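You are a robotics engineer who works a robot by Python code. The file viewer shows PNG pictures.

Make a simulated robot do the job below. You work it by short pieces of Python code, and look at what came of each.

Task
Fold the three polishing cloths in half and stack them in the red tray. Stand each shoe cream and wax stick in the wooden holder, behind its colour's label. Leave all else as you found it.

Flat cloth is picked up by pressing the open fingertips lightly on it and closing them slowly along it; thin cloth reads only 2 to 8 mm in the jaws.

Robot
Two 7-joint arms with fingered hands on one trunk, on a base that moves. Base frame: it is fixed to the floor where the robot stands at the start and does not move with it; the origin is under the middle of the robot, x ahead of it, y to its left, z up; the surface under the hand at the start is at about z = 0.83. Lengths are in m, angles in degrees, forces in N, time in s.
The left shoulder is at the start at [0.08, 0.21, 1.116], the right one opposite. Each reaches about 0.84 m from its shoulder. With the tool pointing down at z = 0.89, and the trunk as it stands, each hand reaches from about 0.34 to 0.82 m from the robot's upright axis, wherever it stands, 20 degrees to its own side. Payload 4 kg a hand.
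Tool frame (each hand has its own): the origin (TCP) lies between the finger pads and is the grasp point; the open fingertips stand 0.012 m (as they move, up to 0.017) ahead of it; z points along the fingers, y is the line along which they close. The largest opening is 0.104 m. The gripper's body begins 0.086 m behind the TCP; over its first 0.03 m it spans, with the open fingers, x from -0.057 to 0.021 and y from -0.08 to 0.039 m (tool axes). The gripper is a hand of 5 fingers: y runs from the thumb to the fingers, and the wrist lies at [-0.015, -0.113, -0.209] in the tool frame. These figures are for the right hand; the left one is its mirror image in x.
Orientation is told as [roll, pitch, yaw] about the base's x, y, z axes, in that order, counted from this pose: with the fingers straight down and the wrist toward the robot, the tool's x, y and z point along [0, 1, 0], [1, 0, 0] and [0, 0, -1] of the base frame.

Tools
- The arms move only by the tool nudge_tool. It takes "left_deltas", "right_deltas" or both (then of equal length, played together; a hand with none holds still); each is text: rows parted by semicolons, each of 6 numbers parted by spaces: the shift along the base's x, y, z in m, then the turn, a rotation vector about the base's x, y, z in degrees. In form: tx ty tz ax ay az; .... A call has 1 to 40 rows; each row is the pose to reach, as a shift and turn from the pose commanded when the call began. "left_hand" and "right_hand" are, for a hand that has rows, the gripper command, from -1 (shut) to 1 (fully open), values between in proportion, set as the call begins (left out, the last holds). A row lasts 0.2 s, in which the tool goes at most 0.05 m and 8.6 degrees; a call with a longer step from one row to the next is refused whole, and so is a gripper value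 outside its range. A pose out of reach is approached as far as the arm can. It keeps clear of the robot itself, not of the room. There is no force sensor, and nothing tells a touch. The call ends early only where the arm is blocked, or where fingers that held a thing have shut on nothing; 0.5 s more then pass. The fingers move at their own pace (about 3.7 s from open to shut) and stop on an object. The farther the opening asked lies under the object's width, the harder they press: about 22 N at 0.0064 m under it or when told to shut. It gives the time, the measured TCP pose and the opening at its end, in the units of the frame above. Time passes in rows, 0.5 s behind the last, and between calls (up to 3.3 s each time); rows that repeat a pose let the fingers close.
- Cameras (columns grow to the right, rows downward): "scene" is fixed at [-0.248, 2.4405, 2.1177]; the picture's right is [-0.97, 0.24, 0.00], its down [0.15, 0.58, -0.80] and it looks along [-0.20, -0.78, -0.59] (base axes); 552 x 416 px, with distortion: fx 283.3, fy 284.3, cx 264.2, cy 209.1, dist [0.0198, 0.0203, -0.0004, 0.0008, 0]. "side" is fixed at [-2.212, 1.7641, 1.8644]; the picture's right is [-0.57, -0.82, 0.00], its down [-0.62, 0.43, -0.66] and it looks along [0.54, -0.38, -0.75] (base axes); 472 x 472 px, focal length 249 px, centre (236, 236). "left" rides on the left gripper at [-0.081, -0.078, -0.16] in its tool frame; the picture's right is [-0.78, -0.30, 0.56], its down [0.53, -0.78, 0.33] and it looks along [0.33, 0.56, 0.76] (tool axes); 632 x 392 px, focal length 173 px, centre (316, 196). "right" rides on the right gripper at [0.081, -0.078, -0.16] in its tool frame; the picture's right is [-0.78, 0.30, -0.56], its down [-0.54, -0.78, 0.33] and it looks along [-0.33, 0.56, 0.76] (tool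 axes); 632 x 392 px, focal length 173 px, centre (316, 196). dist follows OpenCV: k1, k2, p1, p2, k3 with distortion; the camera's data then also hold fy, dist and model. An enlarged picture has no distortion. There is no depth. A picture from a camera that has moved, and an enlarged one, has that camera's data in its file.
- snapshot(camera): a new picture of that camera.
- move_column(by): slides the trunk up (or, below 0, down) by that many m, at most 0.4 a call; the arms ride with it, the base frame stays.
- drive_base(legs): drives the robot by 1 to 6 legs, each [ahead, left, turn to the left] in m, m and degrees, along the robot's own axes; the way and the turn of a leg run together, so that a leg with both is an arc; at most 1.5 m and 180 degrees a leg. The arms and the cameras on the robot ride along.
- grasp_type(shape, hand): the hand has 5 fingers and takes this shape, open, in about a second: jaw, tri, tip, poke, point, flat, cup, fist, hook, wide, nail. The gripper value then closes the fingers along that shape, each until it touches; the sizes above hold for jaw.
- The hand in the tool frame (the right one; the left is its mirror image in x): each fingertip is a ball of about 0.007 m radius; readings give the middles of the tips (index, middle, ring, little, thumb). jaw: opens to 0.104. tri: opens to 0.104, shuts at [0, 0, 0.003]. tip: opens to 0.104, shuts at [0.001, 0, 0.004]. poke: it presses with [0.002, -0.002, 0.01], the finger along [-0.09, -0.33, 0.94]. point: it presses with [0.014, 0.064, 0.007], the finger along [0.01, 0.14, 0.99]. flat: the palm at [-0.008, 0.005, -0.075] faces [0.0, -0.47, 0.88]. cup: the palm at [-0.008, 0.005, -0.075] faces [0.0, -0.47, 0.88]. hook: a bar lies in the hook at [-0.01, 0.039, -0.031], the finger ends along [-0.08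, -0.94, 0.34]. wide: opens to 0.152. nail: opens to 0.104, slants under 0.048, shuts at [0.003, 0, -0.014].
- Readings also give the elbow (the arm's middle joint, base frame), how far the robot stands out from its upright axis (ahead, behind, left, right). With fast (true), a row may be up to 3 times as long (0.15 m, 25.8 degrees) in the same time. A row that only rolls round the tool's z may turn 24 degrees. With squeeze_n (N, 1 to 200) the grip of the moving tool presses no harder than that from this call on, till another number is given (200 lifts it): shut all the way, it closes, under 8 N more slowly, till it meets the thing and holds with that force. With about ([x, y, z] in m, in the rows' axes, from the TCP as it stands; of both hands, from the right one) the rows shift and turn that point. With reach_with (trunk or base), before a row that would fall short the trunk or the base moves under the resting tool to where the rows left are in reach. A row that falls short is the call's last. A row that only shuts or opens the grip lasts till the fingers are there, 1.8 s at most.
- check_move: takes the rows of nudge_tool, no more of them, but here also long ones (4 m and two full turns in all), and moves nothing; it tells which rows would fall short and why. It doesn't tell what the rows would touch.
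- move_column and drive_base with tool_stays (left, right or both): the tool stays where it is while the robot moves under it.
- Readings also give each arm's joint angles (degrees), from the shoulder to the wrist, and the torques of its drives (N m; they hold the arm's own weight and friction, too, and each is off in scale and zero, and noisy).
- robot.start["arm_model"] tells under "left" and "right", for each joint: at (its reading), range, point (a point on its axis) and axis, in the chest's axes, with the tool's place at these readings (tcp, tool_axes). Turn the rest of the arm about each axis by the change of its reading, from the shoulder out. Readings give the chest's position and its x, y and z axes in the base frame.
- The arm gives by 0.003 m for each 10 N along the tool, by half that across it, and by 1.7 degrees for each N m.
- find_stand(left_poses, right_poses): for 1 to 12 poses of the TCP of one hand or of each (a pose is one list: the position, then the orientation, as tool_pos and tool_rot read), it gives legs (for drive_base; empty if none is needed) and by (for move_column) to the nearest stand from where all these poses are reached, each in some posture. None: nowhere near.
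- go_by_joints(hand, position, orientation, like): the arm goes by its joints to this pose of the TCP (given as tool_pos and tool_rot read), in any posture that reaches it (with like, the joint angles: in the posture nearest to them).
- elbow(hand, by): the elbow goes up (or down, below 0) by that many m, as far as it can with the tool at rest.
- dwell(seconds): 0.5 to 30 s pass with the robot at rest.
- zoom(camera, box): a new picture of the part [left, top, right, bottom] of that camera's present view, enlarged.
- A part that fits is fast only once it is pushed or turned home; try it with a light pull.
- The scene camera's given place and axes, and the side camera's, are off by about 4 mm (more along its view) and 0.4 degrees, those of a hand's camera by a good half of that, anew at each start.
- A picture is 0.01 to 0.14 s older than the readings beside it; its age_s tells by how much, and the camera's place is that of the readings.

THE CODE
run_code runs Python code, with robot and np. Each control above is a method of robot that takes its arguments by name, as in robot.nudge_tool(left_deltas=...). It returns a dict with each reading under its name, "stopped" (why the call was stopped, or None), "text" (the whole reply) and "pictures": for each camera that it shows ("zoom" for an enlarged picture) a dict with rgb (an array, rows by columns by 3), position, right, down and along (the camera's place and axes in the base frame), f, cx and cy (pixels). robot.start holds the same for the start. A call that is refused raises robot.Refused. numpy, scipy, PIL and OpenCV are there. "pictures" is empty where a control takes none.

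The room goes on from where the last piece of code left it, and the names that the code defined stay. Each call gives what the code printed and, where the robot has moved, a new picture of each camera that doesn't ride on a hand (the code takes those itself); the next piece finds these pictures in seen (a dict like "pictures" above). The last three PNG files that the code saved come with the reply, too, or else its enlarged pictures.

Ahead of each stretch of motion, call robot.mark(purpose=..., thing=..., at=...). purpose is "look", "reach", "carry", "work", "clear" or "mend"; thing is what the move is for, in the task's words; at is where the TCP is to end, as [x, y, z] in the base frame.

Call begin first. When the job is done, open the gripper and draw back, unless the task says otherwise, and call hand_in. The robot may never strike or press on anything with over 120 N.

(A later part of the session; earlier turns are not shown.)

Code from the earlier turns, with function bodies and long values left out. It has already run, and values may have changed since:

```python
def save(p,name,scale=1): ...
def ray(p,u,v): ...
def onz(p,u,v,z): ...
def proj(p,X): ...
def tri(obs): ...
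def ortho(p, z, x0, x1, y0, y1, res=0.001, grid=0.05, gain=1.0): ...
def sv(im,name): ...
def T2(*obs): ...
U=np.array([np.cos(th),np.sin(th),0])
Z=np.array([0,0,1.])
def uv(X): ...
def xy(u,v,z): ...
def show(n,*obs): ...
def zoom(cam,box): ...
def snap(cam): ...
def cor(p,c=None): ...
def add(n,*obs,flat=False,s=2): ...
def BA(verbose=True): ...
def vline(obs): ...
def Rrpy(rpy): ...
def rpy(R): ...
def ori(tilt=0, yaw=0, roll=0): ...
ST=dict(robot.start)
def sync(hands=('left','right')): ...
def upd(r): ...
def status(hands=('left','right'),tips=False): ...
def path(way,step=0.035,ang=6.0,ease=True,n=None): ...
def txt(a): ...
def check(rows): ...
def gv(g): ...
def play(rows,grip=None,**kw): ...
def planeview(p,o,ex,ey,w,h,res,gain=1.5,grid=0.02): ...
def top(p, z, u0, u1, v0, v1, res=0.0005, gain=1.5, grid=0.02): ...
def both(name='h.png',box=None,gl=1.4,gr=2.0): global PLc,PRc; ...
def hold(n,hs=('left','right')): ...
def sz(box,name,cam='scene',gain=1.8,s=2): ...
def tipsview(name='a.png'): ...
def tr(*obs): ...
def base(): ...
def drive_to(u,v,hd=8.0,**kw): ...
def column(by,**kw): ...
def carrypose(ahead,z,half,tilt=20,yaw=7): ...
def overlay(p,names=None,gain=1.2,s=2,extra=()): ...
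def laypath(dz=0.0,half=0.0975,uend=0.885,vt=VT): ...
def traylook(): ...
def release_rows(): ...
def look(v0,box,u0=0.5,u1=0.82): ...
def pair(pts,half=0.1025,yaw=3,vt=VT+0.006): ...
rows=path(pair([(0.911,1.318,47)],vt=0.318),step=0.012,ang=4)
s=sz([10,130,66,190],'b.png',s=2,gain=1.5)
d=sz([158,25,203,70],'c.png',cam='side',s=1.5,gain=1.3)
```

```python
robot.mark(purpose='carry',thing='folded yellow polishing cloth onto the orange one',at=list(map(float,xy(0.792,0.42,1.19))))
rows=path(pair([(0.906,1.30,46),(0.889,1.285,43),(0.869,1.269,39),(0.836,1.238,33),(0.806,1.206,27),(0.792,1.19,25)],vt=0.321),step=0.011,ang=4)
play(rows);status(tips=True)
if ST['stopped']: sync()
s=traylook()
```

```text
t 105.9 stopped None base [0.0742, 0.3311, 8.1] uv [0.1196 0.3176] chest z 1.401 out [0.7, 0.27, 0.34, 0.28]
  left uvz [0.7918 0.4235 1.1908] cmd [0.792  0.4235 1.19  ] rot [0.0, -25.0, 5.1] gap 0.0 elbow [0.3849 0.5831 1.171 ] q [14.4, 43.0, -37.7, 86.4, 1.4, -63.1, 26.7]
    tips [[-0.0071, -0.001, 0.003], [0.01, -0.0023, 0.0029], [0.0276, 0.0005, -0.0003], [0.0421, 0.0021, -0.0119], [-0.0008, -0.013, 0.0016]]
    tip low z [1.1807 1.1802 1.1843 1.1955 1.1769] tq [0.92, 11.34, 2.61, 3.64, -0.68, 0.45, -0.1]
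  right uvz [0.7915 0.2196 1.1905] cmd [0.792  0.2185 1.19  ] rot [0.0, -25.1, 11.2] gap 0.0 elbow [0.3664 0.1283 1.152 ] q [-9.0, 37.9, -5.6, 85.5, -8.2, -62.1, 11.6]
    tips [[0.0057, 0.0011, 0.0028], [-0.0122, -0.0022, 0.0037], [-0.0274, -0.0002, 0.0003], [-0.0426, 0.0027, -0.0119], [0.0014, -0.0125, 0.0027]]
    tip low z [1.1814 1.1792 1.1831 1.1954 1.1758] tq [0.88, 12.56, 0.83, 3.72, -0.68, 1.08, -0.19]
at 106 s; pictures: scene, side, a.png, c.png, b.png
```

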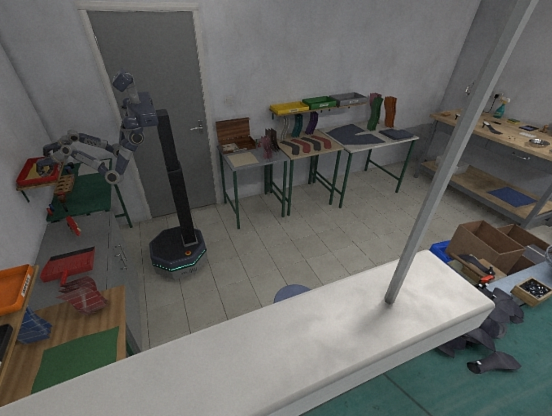

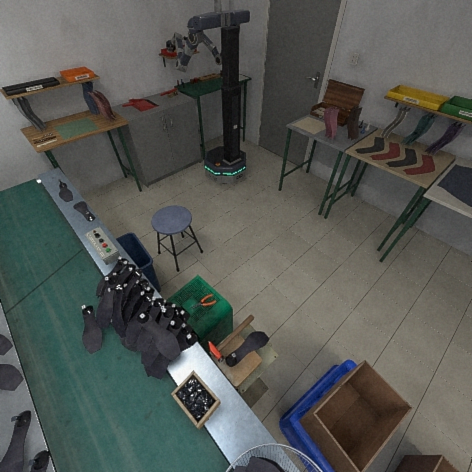

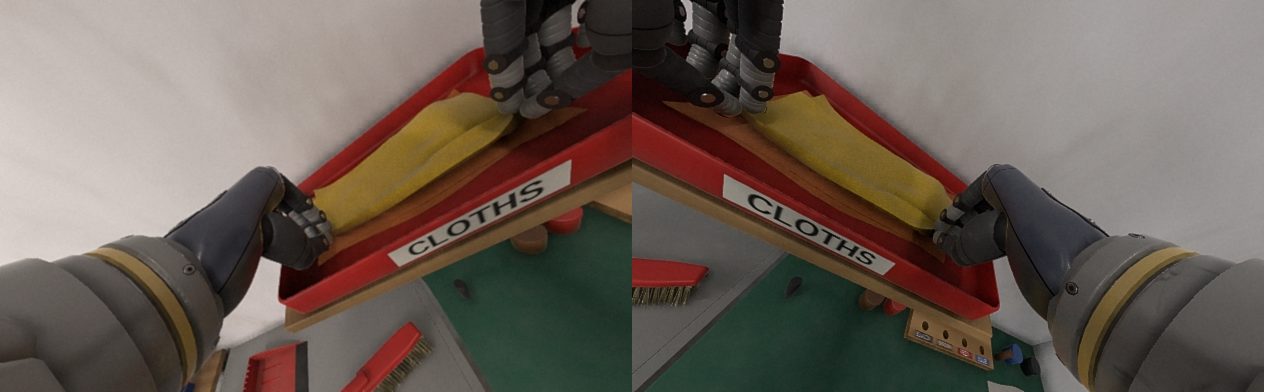

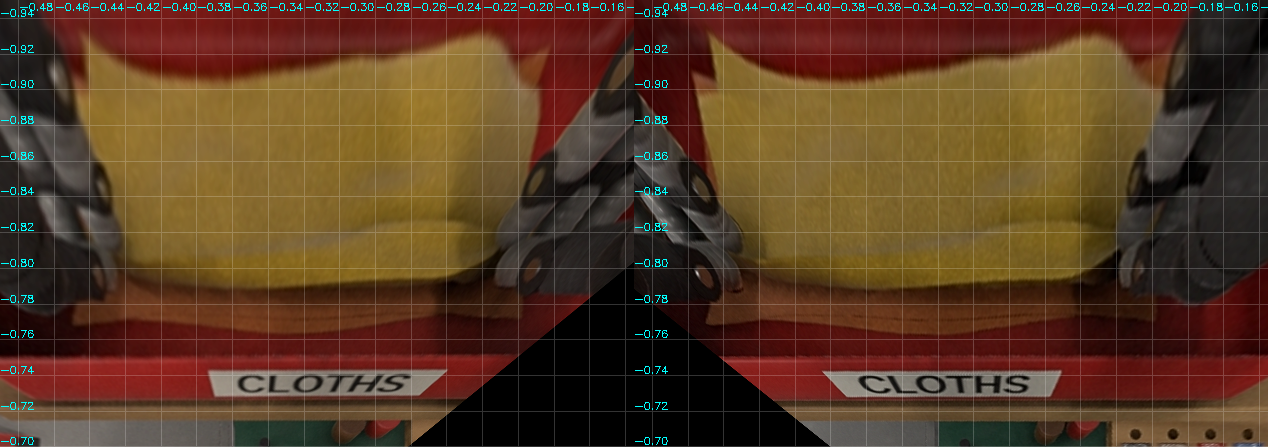

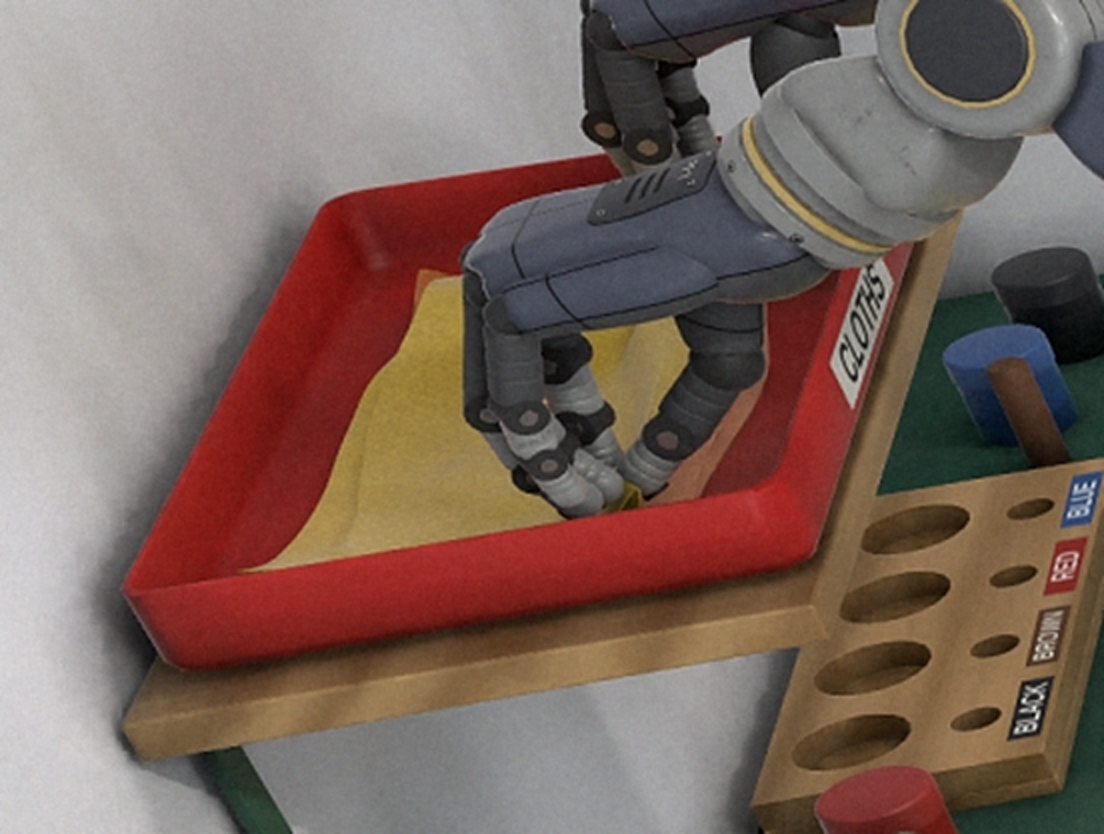

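```python
a=zoom('left',[400,60,560,170]);b=zoom('right',[90,60,250,160]);c=zoom('right',[220,140,360,260]);e=zoom('left',[290,120,430,260])
sv(np.vstack([np.hstack([np.clip(a['rgb']*2.0,0,255),np.clip(b['rgb']*2.0,0,255)]),np.hstack([np.clip(e['rgb']*2.0,0,255),np.clip(c['rgb']*2.0,0,255)])]).astype(np.uint8),'a.png')
s=sz([20,158,50,183],'b.png',s=2,gain=1.7)
d=sz([160,40,190,62],'c.png',cam='side',s=2,gain=1.4)
```

```text
at 106 s; pictures: a.png, b.png, c.png
```

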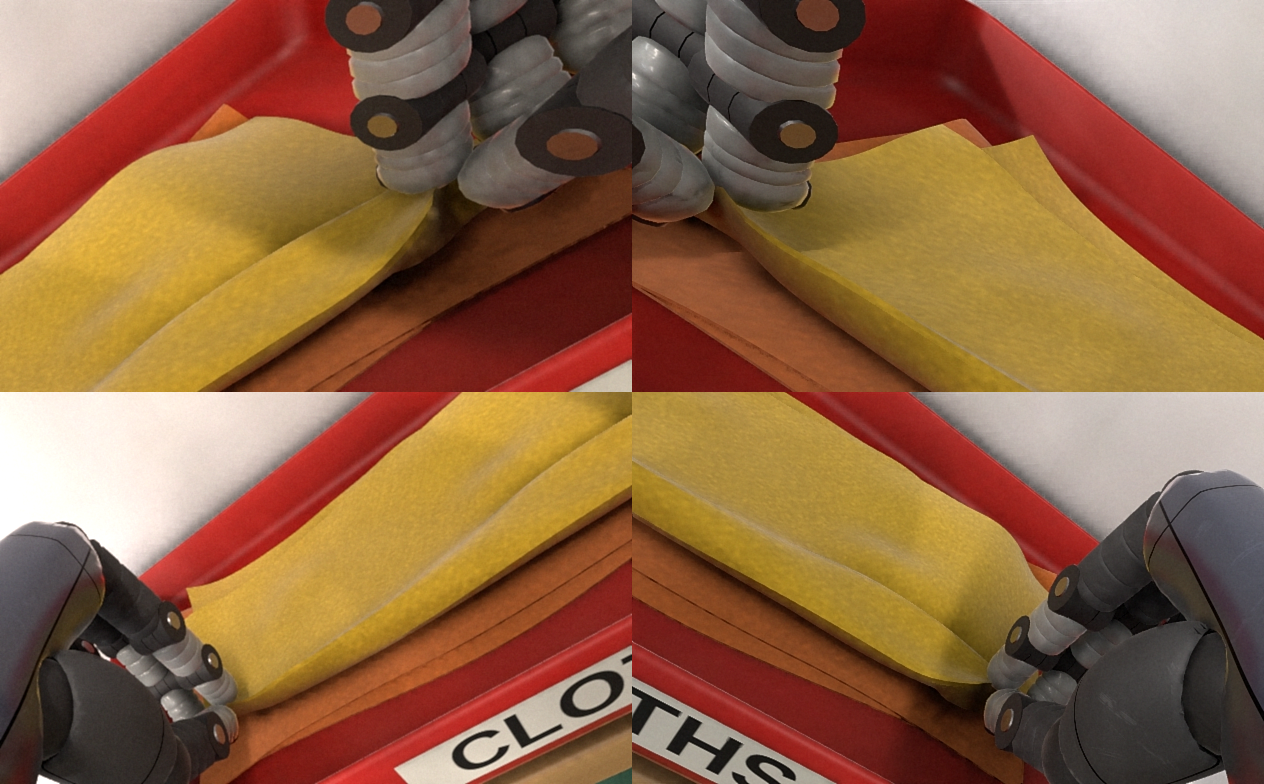

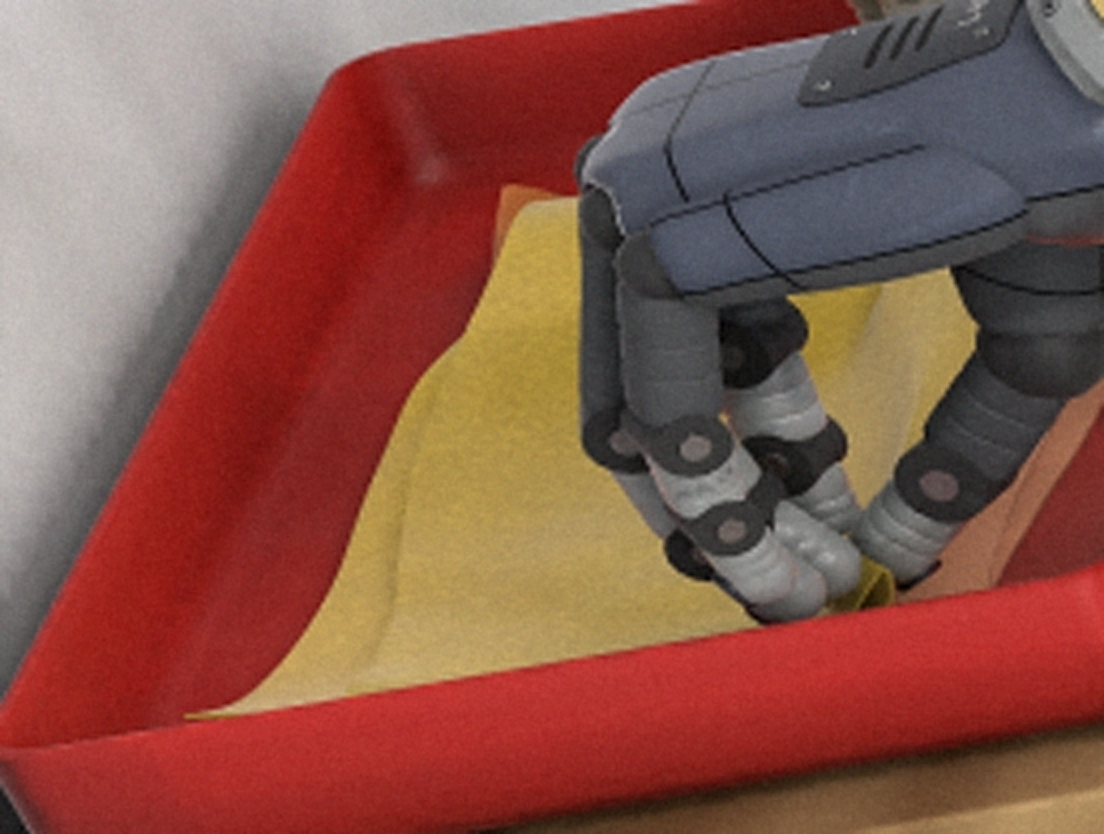

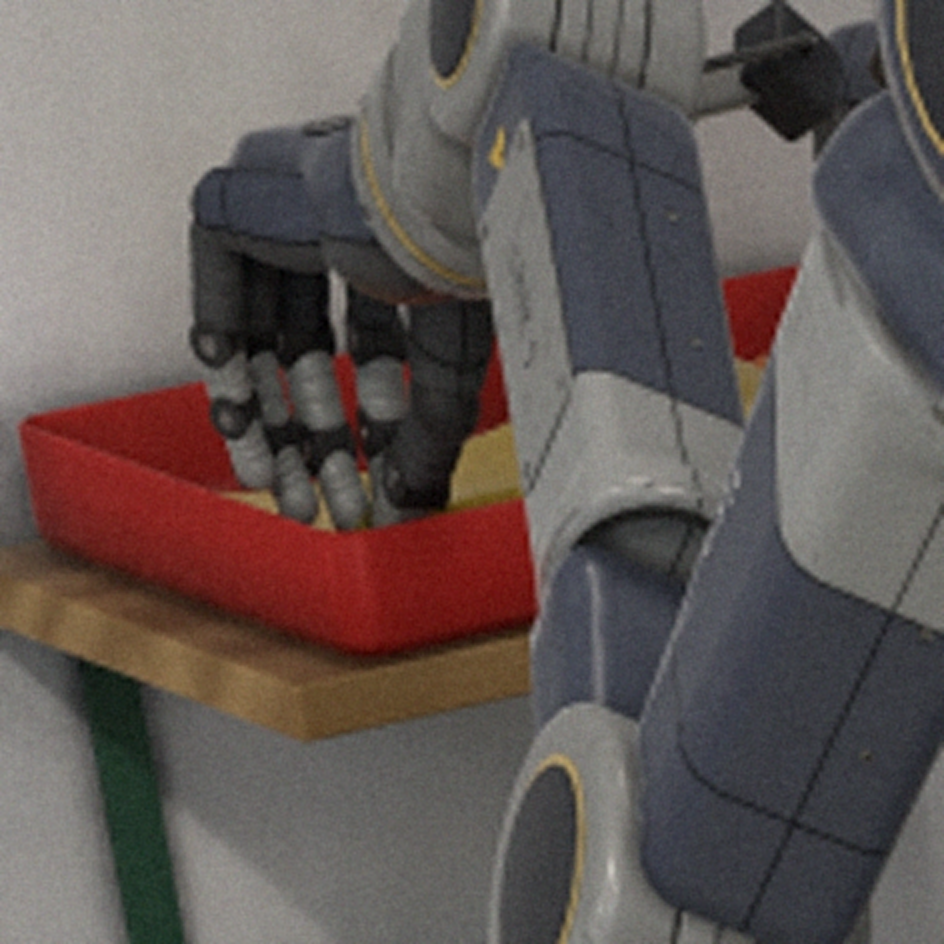

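```python
way=pair([(0.778,1.187,20)],vt=0.321)
way['right']=[(xy(0.772,0.2185,1.187),ori(20,3))]
play(path(way,step=0.006,ang=3));status(tips=False)
if ST['stopped']: sync()
s=traylook()
```

```text
t 107.3 stopped None base [0.0742, 0.3311, 8.1] uv [0.1196 0.3176] chest z 1.401 out [0.68, 0.27, 0.34, 0.28]
  left uvz [0.7783 0.4235 1.1874] cmd [0.778  0.4235 1.187 ] rot [0.0, -20.1, 5.2] gap 0.0 elbow [0.39   0.5834 1.175 ] q [14.0, 44.3, -37.1, 87.2, 4.3, -69.5, 25.6]
  right uvz [0.7714 0.2193 1.1872] cmd [0.772  0.2185 1.187 ] rot [0.0, -20.1, 11.2] gap 0.0 elbow [0.3687 0.13   1.154 ] q [-9.4, 38.4, -5.4, 87.8, -7.3, -69.8, 10.9]
at 108 s; pictures: scene, side, a.png, c.png, b.png
```

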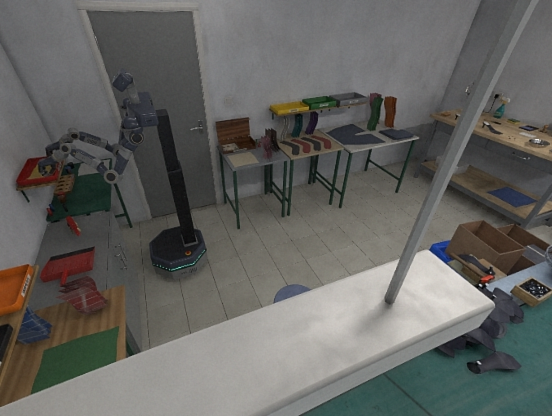

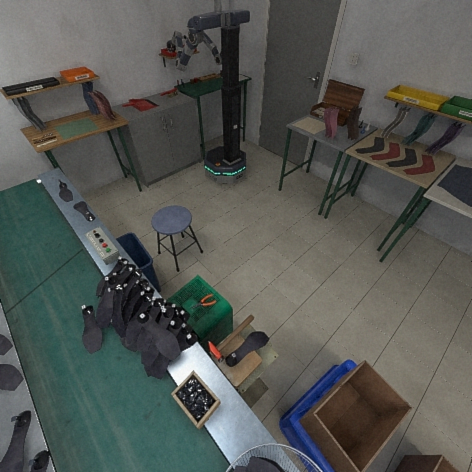

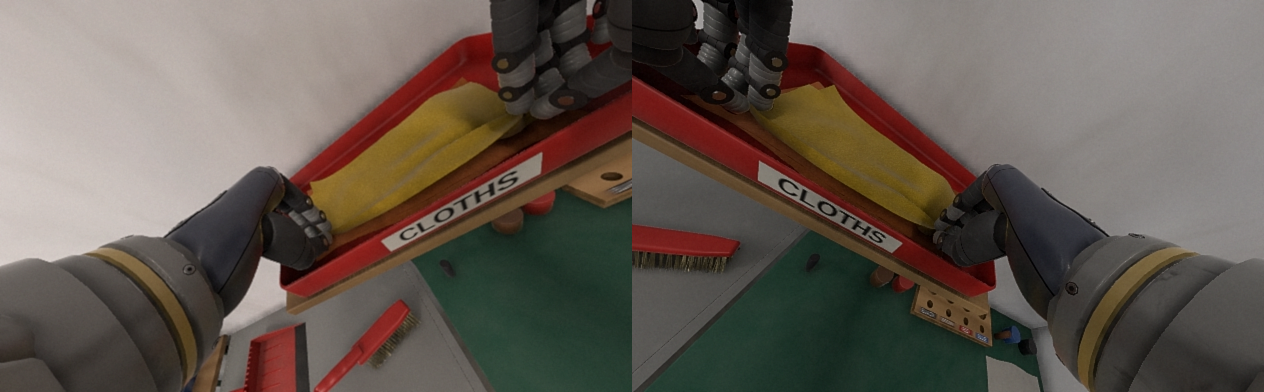

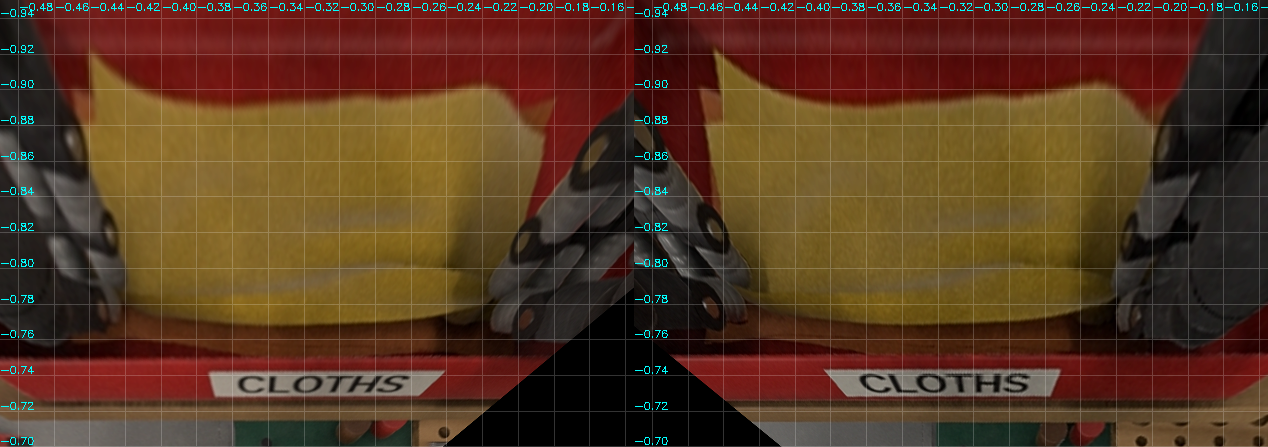

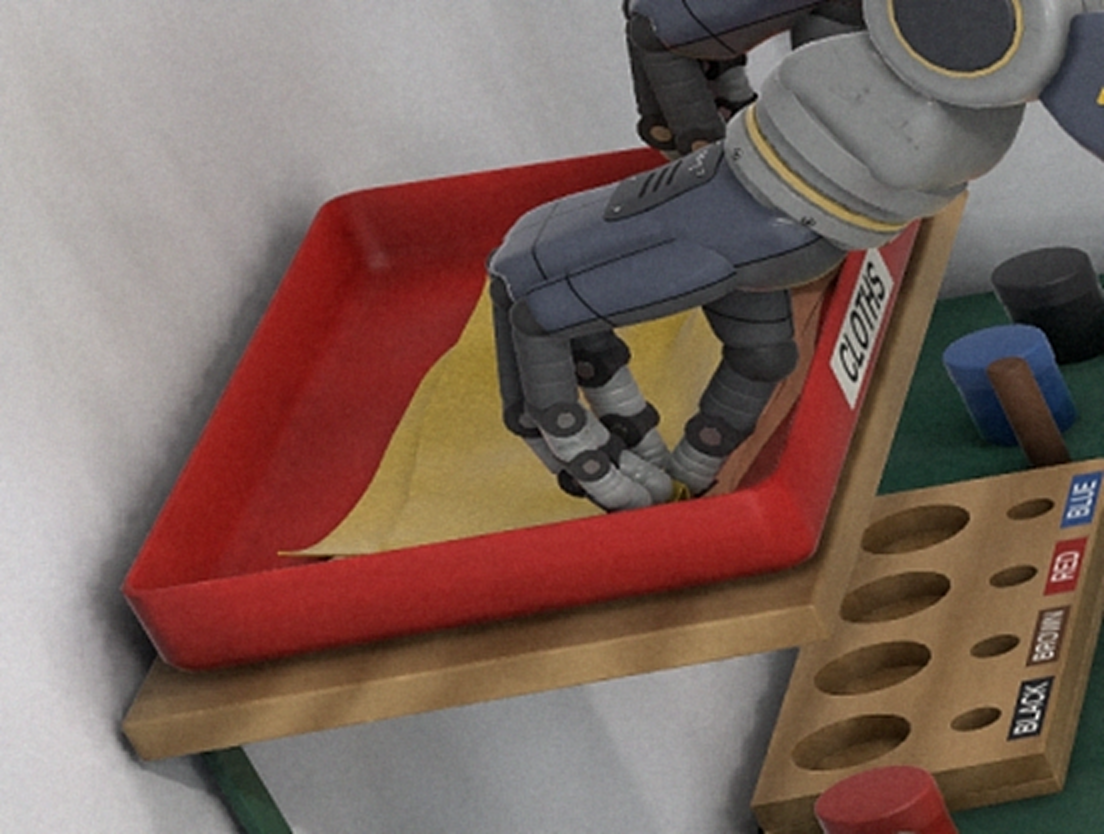

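```python
robot.mark(purpose='clear',thing='yellow polishing cloth',at=list(map(float,xy(0.76,0.42,1.28))))
st=[(0.0005,0.0005),(0.001,0.002),(0.002,0.004),(0.002,0.008),(0.002,0.016),(0.001,0.032),(-0.003,0.055),(-0.009,0.075),(-0.014,0.087),(-0.016,0.092)]
play({h:np.array([np.r_[U*a+Z*b,0,0,0] for a,b in st]) for h in ('left','right')},{'left':0.034,'right':0.034});status()
if ST['stopped']: sync()
both('a.png',gl=1.3,gr=1.5)
sv(np.hstack([top(PLc,1.168,0.70,0.95,0.135,0.49,res=0.00056,gain=1.3),top(PRc,1.168,0.70,0.95,0.135,0.49,res=0.00056,gain=1.6)]),'c.png')
s=sz([15,153,62,190],'b.png',s=2,gain=1.5)
```

```text
t 110.7 stopped None base [0.0741, 0.3311, 8.1] uv [0.1195 0.3176] chest z 1.4004 out [0.69, 0.27, 0.34, 0.28]
  left uvz [0.7617 0.4234 1.279 ] cmd [0.762  0.4235 1.279 ] rot [0.1, -20.1, 5.1] gap 0.0327 elbow [0.4307 0.5858 1.217 ] q [12.5, 55.5, -34.0, 91.9, 10.0, -84.1, 25.1]
  right uvz [0.7557 0.2187 1.2789] cmd [0.756  0.2185 1.279 ] rot [-0.1, -20.0, 11.2] gap 0.033 elbow [0.4129 0.1359 1.191 ] q [-9.1, 49.6, -6.3, 92.2, -5.7, -85.4, 9.8]
at 111 s; pictures: scene, side, a.png, c.png, b.png
```

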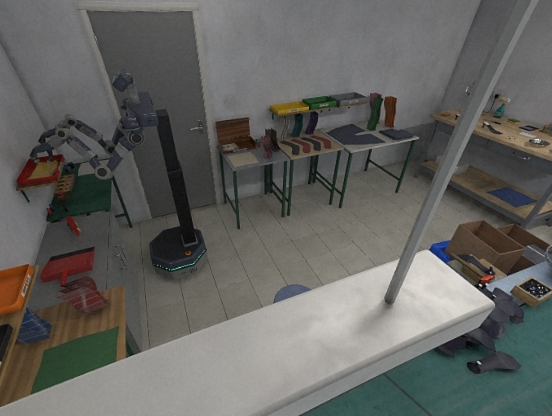

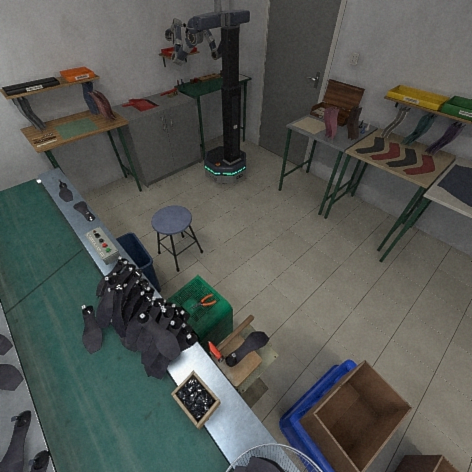

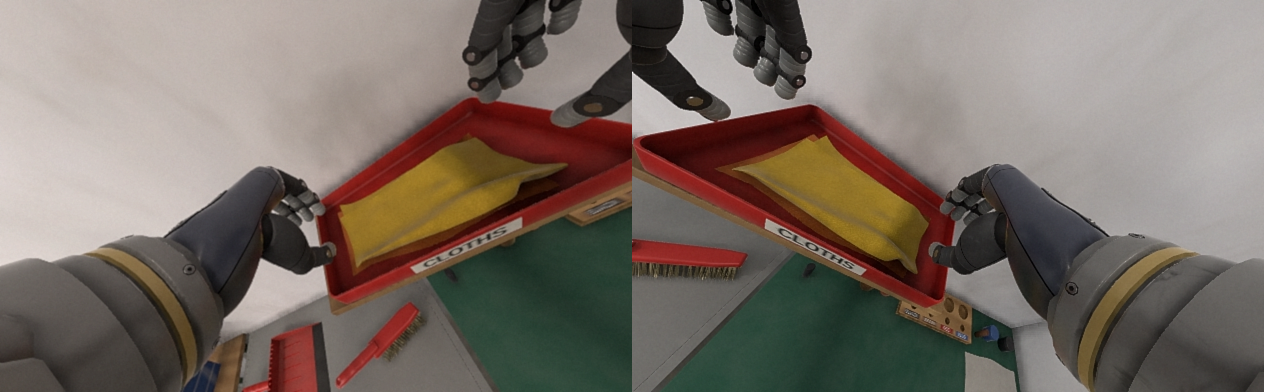

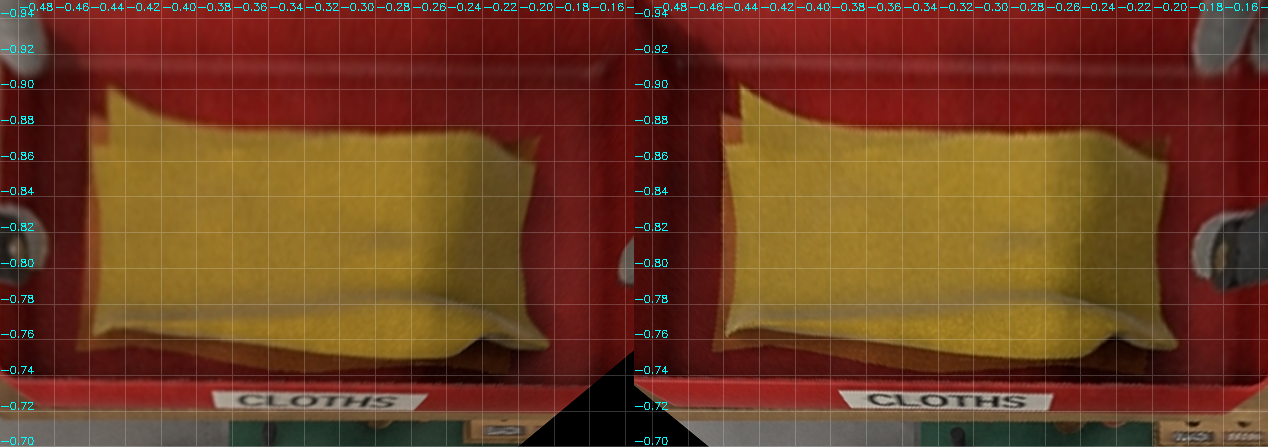

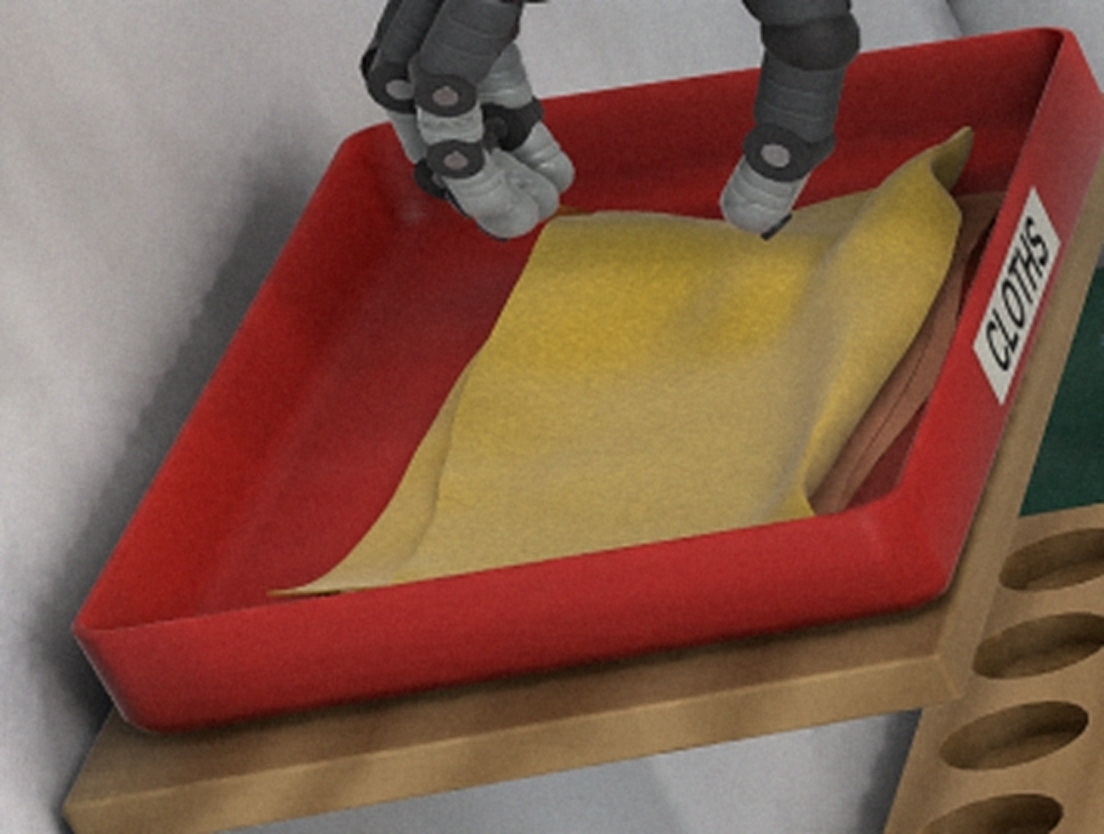

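```python
robot.mark(purpose='reach',thing='white polishing cloth',at=list(map(float,xy(0.652,-0.243,0.843))))
sync()
RL=ori(1.8,-11);RR=ori(1.8,0)
way={'left':[(xy(0.67,0.405,1.255),ori(19,-5)),(xy(0.63,0.36,1.16),ori(14,-7)),(xy(0.62,0.262,0.93),RL)],
     'right':[(xy(0.67,0.203,1.255),ori(19,3)),(xy(0.63,0.16,1.16),ori(14,2)),(xy(0.62,0.066,0.93),RR)]}
rows=path(way,step=0.04);check(rows)
play(rows,{'left':0.039,'right':0.039});status()
if ST['stopped']: sync()
drive_to(0.15,-0.16);status()
WB=[72,155,118,190]
s=look(-0.51,WB)
```

```text
every row is in reach
left fingertips at the last pose, as now bent (base frame): [[0.601, 0.338, 0.927], [0.602, 0.355, 0.927], [0.604, 0.371, 0.93], [0.605, 0.387, 0.943], [0.553, 0.347, 0.927]]
right fingertips at the last pose, as now bent (base frame): [[0.628, 0.161, 0.927], [0.63, 0.144, 0.927], [0.633, 0.127, 0.931], [0.636, 0.112, 0.943], [0.579, 0.148, 0.926]]
t 113.7 stopped None base [0.0741, 0.3311, 8.1] uv [0.1195 0.3176] chest z 1.4013 out [0.56, 0.27, 0.29, 0.31]
  left uvz [0.62   0.2619 0.9301] cmd [0.62  0.262 0.93 ] rot [-0.2, -1.7, -2.9] gap 0.0363 elbow [0.3167 0.5361 1.124 ] q [-1.8, 25.0, -51.6, 72.6, -8.0, -59.9, 47.3]
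  right uvz [0.6196 0.0649 0.9295] cmd [0.62  0.066 0.93 ] rot [0.1, -1.8, 7.9] gap 0.0366 elbow [0.2036 0.1047 1.101 ] q [6.9, 4.7, 3.4, 88.3, 7.8, -54.8, -12.8]
t 117.2 stopped None base [0.1715, -0.1388, 7.7] uv [ 0.1505 -0.1613] chest z 1.4013 out [0.56, 0.27, 0.29, 0.31]
  left uvz [ 0.6481 -0.2157  0.9305] cmd [ 0.6481 -0.2157  0.9305] rot [-0.1, -1.7, -2.9] gap 0.0363 elbow [0.3447 0.0596 1.124 ] q [-1.8, 25.1, -51.6, 72.6, -8.0, -59.9, 47.4]
  right uvz [ 0.6479 -0.4121  0.93  ] cmd [ 0.6479 -0.4121  0.93  ] rot [0.1, -1.8, 7.9] gap 0.0366 elbow [ 0.2315 -0.3718  1.101 ] q [6.9, 4.7, 3.3, 88.4, 7.7, -54.9, -12.6]
at 117 s; pictures: scene, side, a.png, c.png, b.png
```

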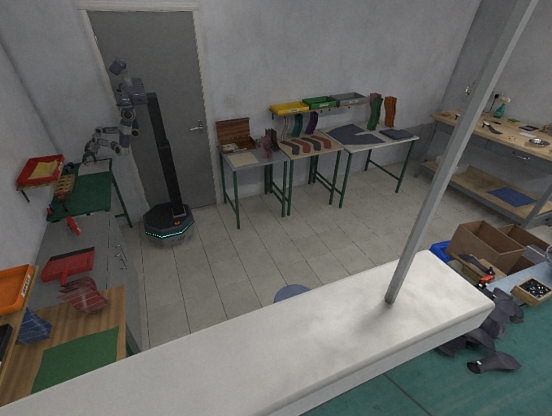

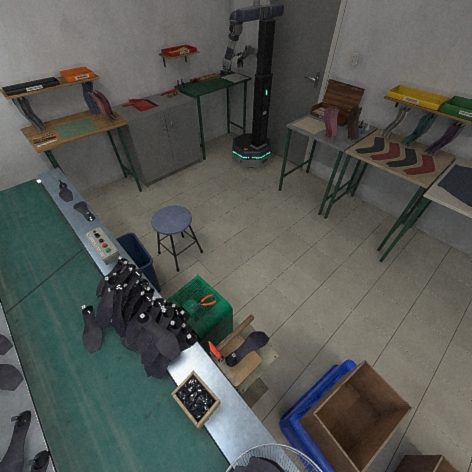

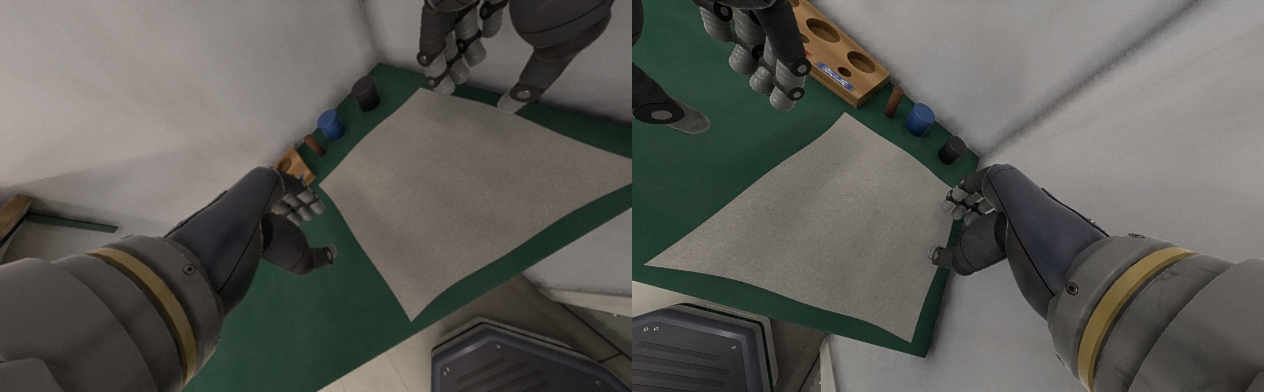

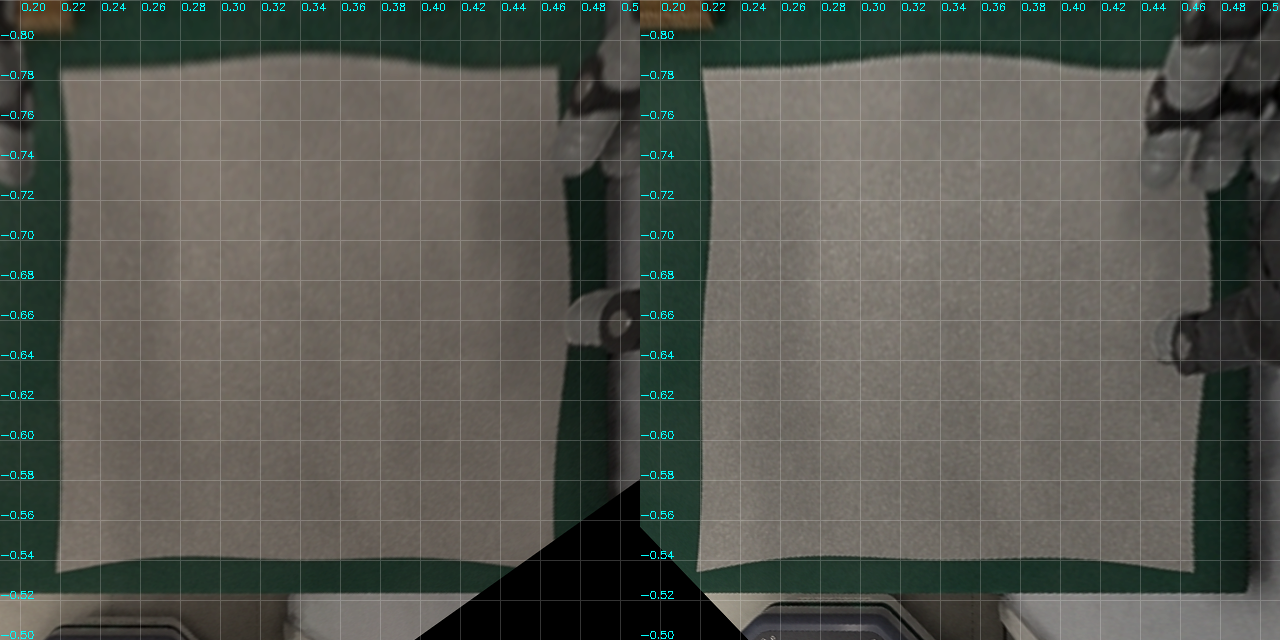

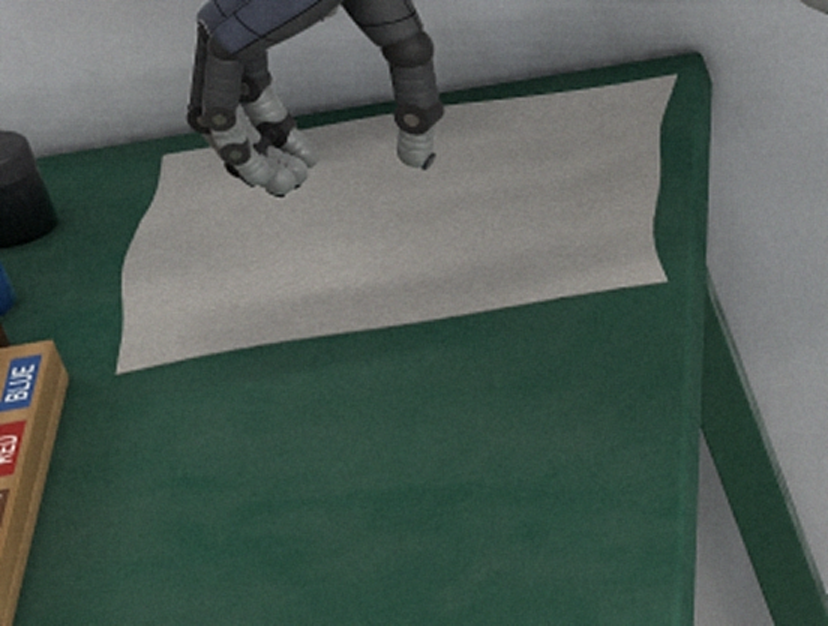

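```python
WL=zoom('left',[260,50,420,190]);WR=zoom('right',[190,20,370,190]);WL0,WR0=PLc,PRc
rows=path({'left':[(xy(0.651,-0.247,0.862),RL),(xy(0.6515,-0.247,0.8418),RL)],'right':[(xy(0.651,-0.44,0.862),RR),(xy(0.652,-0.44,0.8412),RR)]},step=[0.022,0.006]);check(rows)
play(rows);status(tips=True)
robot.mark(purpose='work',thing='white polishing cloth: pinch its middle line to fold it',at=list(map(float,xy(0.668,-0.247,0.842))))
rows={h:np.array([np.r_[U*0.0028*k,0,0,0] for k in (1,2,3,4)]) for h in ('left','right')}
play(rows,{'left':0.024,'right':0.024});status(tips=True)
if ST['stopped']: sync()
s=look(-0.51,WB);tipsview('t.png')
```

```text
every row is in reach
left fingertips at the last pose, as now bent (base frame): [[0.705, -0.16, 0.839], [0.706, -0.143, 0.839], [0.708, -0.127, 0.842], [0.71, -0.111, 0.855], [0.652, -0.151, 0.838]]
right fingertips at the last pose, as now bent (base frame): [[0.732, -0.334, 0.838], [0.734, -0.351, 0.838], [0.737, -0.367, 0.842], [0.741, -0.381, 0.854], [0.68, -0.347, 0.838]]
t 119.4 stopped None base [0.1715, -0.1387, 7.7] uv [ 0.1505 -0.1612] chest z 1.4013 out [0.57, 0.27, 0.29, 0.34]
  left uvz [ 0.6514 -0.2466  0.8433] cmd [ 0.6515 -0.247   0.8418] rot [-0.3, -1.6, -2.9] gap 0.0369 elbow [0.3672 0.0261 1.136 ] q [-15.1, 30.2, -50.4, 47.8, -11.6, -44.9, 62.2]
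    tips [[-0.0063, 0.0268, 0.0032], [0.0112, 0.0267, 0.004], [0.0272, 0.0276, 0.0007], [0.0433, 0.0298, -0.0121], [0.0007, -0.027, 0.0032]]
    tip low z [0.8339 0.833  0.8362 0.849  0.8323] tq [0.24, 9.09, 1.39, 3.4, -0.36, 0.11, -0.05]
  right uvz [ 0.6523 -0.4396  0.8431] cmd [ 0.652  -0.44    0.8412] rot [0.1, -1.7, 7.9] gap 0.0372 elbow [ 0.2464 -0.3739  1.101 ] q [10.3, 7.4, 5.5, 68.9, 14.7, -39.5, -24.3]
    tips [[0.0059, 0.0256, 0.0042], [-0.0113, 0.0261, 0.0034], [-0.0273, 0.0265, 0.0002], [-0.0414, 0.0284, -0.0123], [-0.0003, -0.0281, 0.003]]
    tip low z [0.8327 0.8335 0.8366 0.8492 0.8323] tq [-0.84, 5.98, -0.2, 4.13, -0.01, 0.64, 0.02]
t 120.7 stopped None base [0.1715, -0.1388, 7.7] uv [ 0.1505 -0.1613] chest z 1.4012 out [0.57, 0.27, 0.29, 0.34]
  left uvz [ 0.6625 -0.246   0.8423] cmd [ 0.6627 -0.247   0.8418] rot [-0.2, -1.6, -2.8] gap 0.024 elbow [0.3747 0.0221 1.14  ] q [-15.8, 31.9, -49.9, 45.0, -10.3, -43.5, 61.7]
    tips [[-0.006, 0.0176, 0.0031], [0.0113, 0.0174, 0.0026], [0.0273, 0.017, 0.0003], [0.0426, 0.0193, -0.0116], [-0.001, -0.0184, 0.0023]]
    tip low z [0.8327 0.8331 0.8354 0.8473 0.8325] tq [0.33, 9.81, 1.51, 4.25, -0.52, 0.12, 0.0]
  right uvz [ 0.6634 -0.439   0.8429] cmd [ 0.6632 -0.44    0.8412] rot [0.1, -1.6, 7.9] gap 0.0243 elbow [ 0.2563 -0.3753  1.102 ] q [10.0, 9.4, 5.4, 66.7, 14.1, -39.4, -23.6]
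    tips [[0.007, 0.0184, 0.0042], [-0.0111, 0.0187, 0.0046], [-0.0282, 0.0204, -0.0004], [-0.0437, 0.0216, -0.012], [0.0003, -0.0223, 0.0032]]
    tip low z [0.8322 0.8318 0.8368 0.8484 0.8321] tq [-0.79, 6.21, -0.55, 4.5, 0.07, 0.89, 0.02]
at 121 s; pictures: scene, side, c.png, b.png, t.png
```

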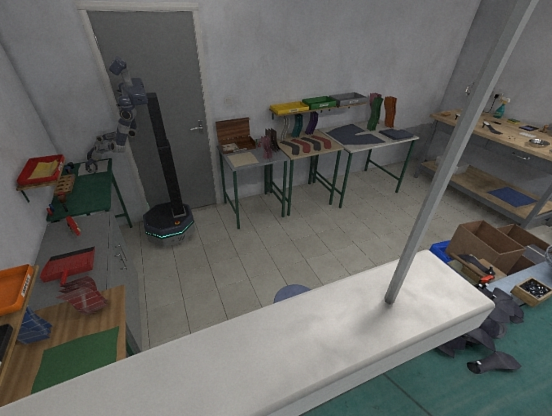

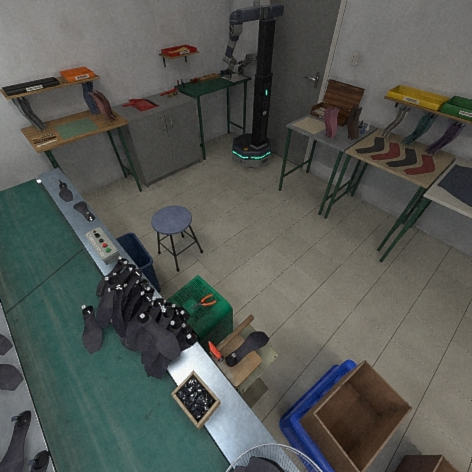

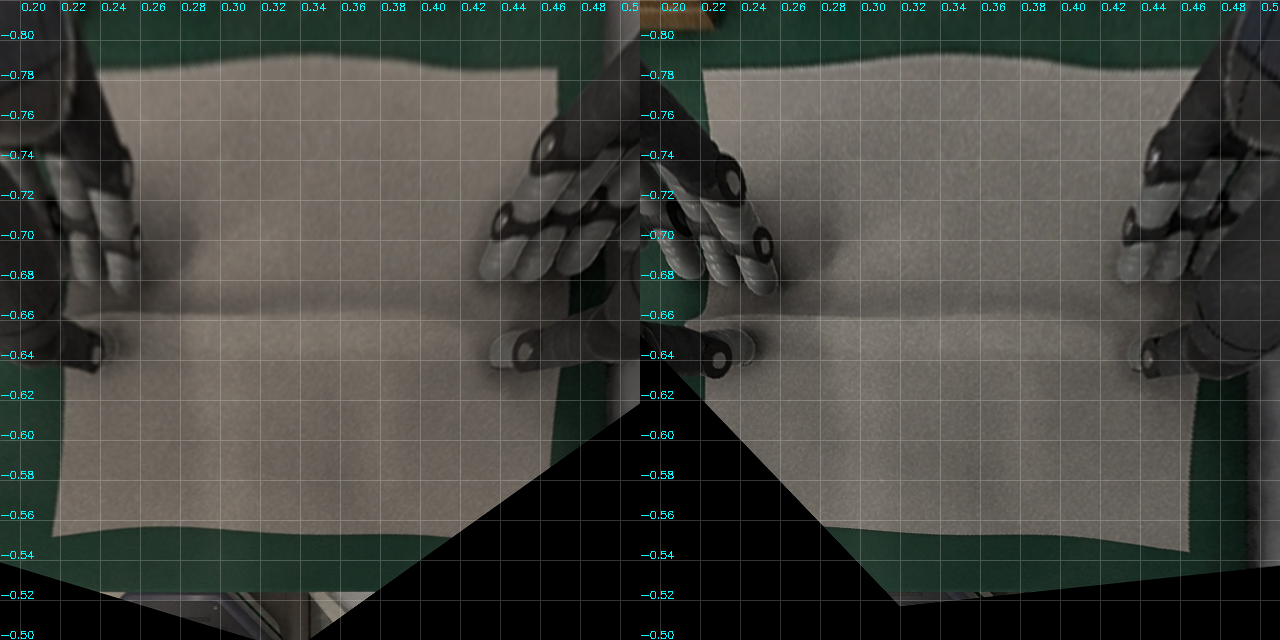

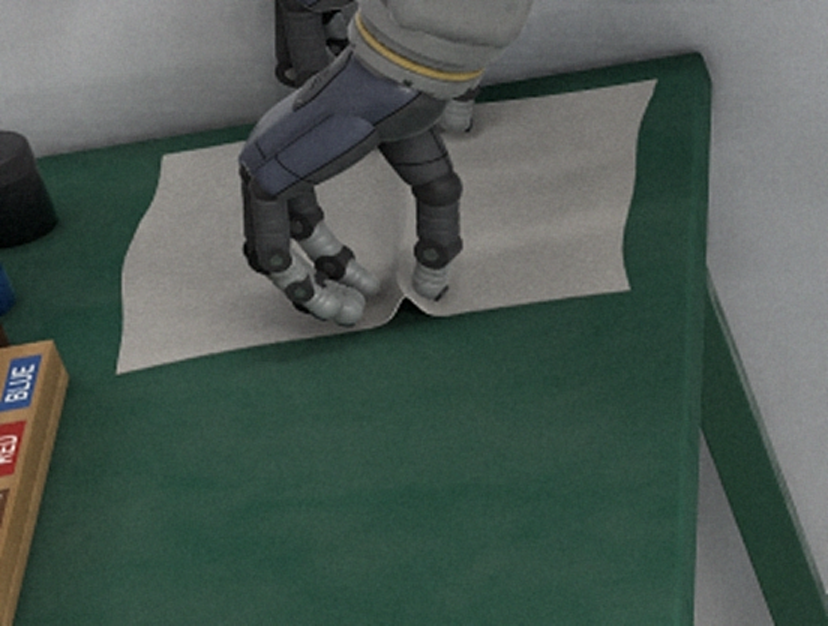

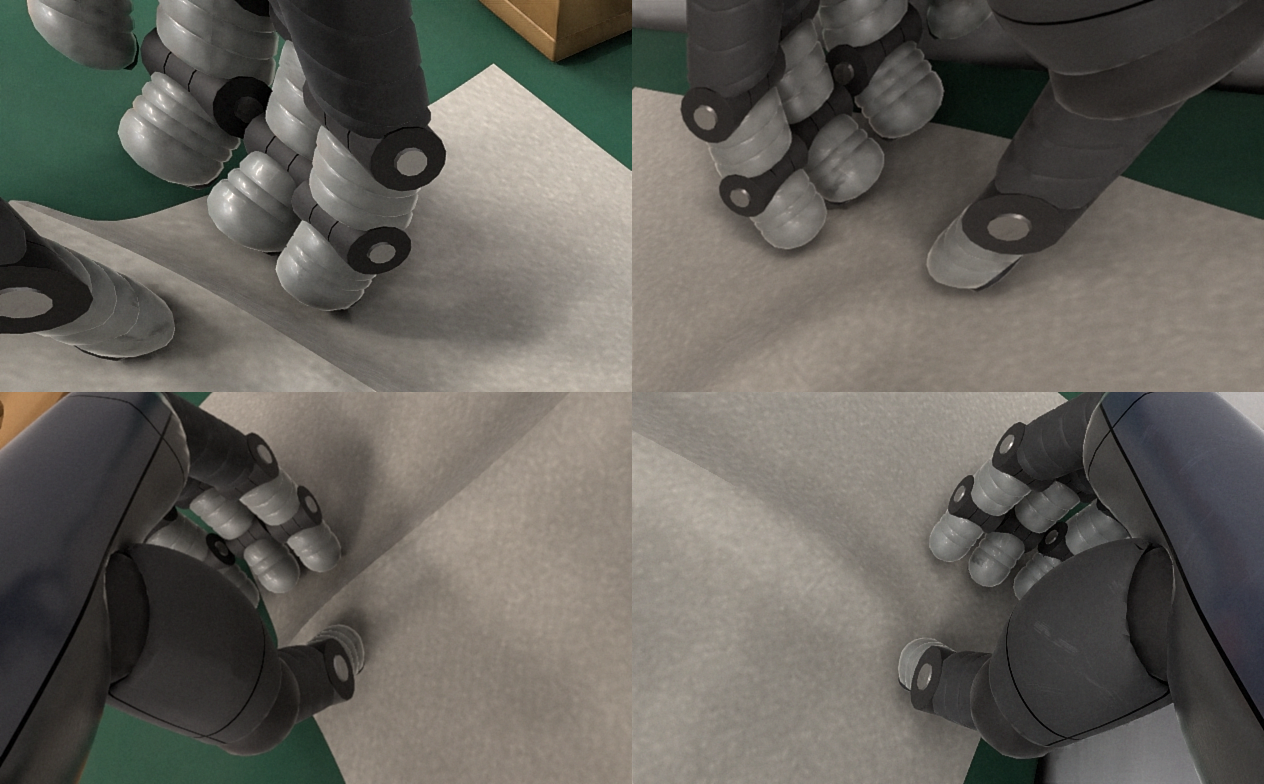

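```python
rl=np.array([np.r_[U*a,0,0,0] for a in (0.002,0.004,0.004,0.004,0.004,0.004,0.004,0.004)])
rr=np.array([np.r_[U*a,0,0,0] for a in (0.004,0.007,0.008,0.008,0.008,0.008,0.008,0.008)])
play({'left':rl,'right':rr},{'left':0,'right':0});status(tips=True)
if ST['stopped']: sync()
s=look(-0.51,WB);tipsview('t.png')
```

```text
t 122.8 stopped None base [0.1715, -0.1387, 7.7] uv [ 0.1505 -0.1612] chest z 1.4012 out [0.57, 0.27, 0.29, 0.34]
  left uvz [ 0.6672 -0.2461  0.8439] cmd [ 0.6667 -0.247   0.8418] rot [-0.3, -1.8, -2.8] gap 0.0 elbow [0.3775 0.0207 1.141 ] q [-16.0, 32.5, -49.7, 44.3, -10.0, -43.1, 61.5]
    tips [[-0.0069, 0.0037, 0.0041], [0.0109, 0.004, 0.004], [0.0276, -0.0012, 0.0], [0.043, 0.0019, -0.0127], [-0.0005, -0.0093, 0.0045]]
    tip low z [0.833  0.833  0.8367 0.8494 0.8321] tq [-0.04, 8.34, 0.99, 3.39, -0.32, 0.11, 0.0]
  right uvz [ 0.6707 -0.4385  0.842 ] cmd [ 0.6712 -0.44    0.8412] rot [0.1, -1.7, 7.9] gap 0.0 elbow [ 0.2632 -0.3763  1.103 ] q [9.8, 10.8, 5.3, 65.0, 13.9, -38.8, -23.4]
    tips [[0.0055, 0.0003, 0.0032], [-0.012, 0.0006, 0.004], [-0.0272, -0.0002, 0.0], [-0.043, 0.0014, -0.0125], [0.001, -0.0097, 0.0021]]
    tip low z [0.8318 0.831  0.8349 0.8475 0.8326] tq [-0.32, 6.64, 0.02, 5.49, -0.08, 0.81, 0.04]
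at 123 s; pictures: scene, side, c.png, b.png, t.png
```

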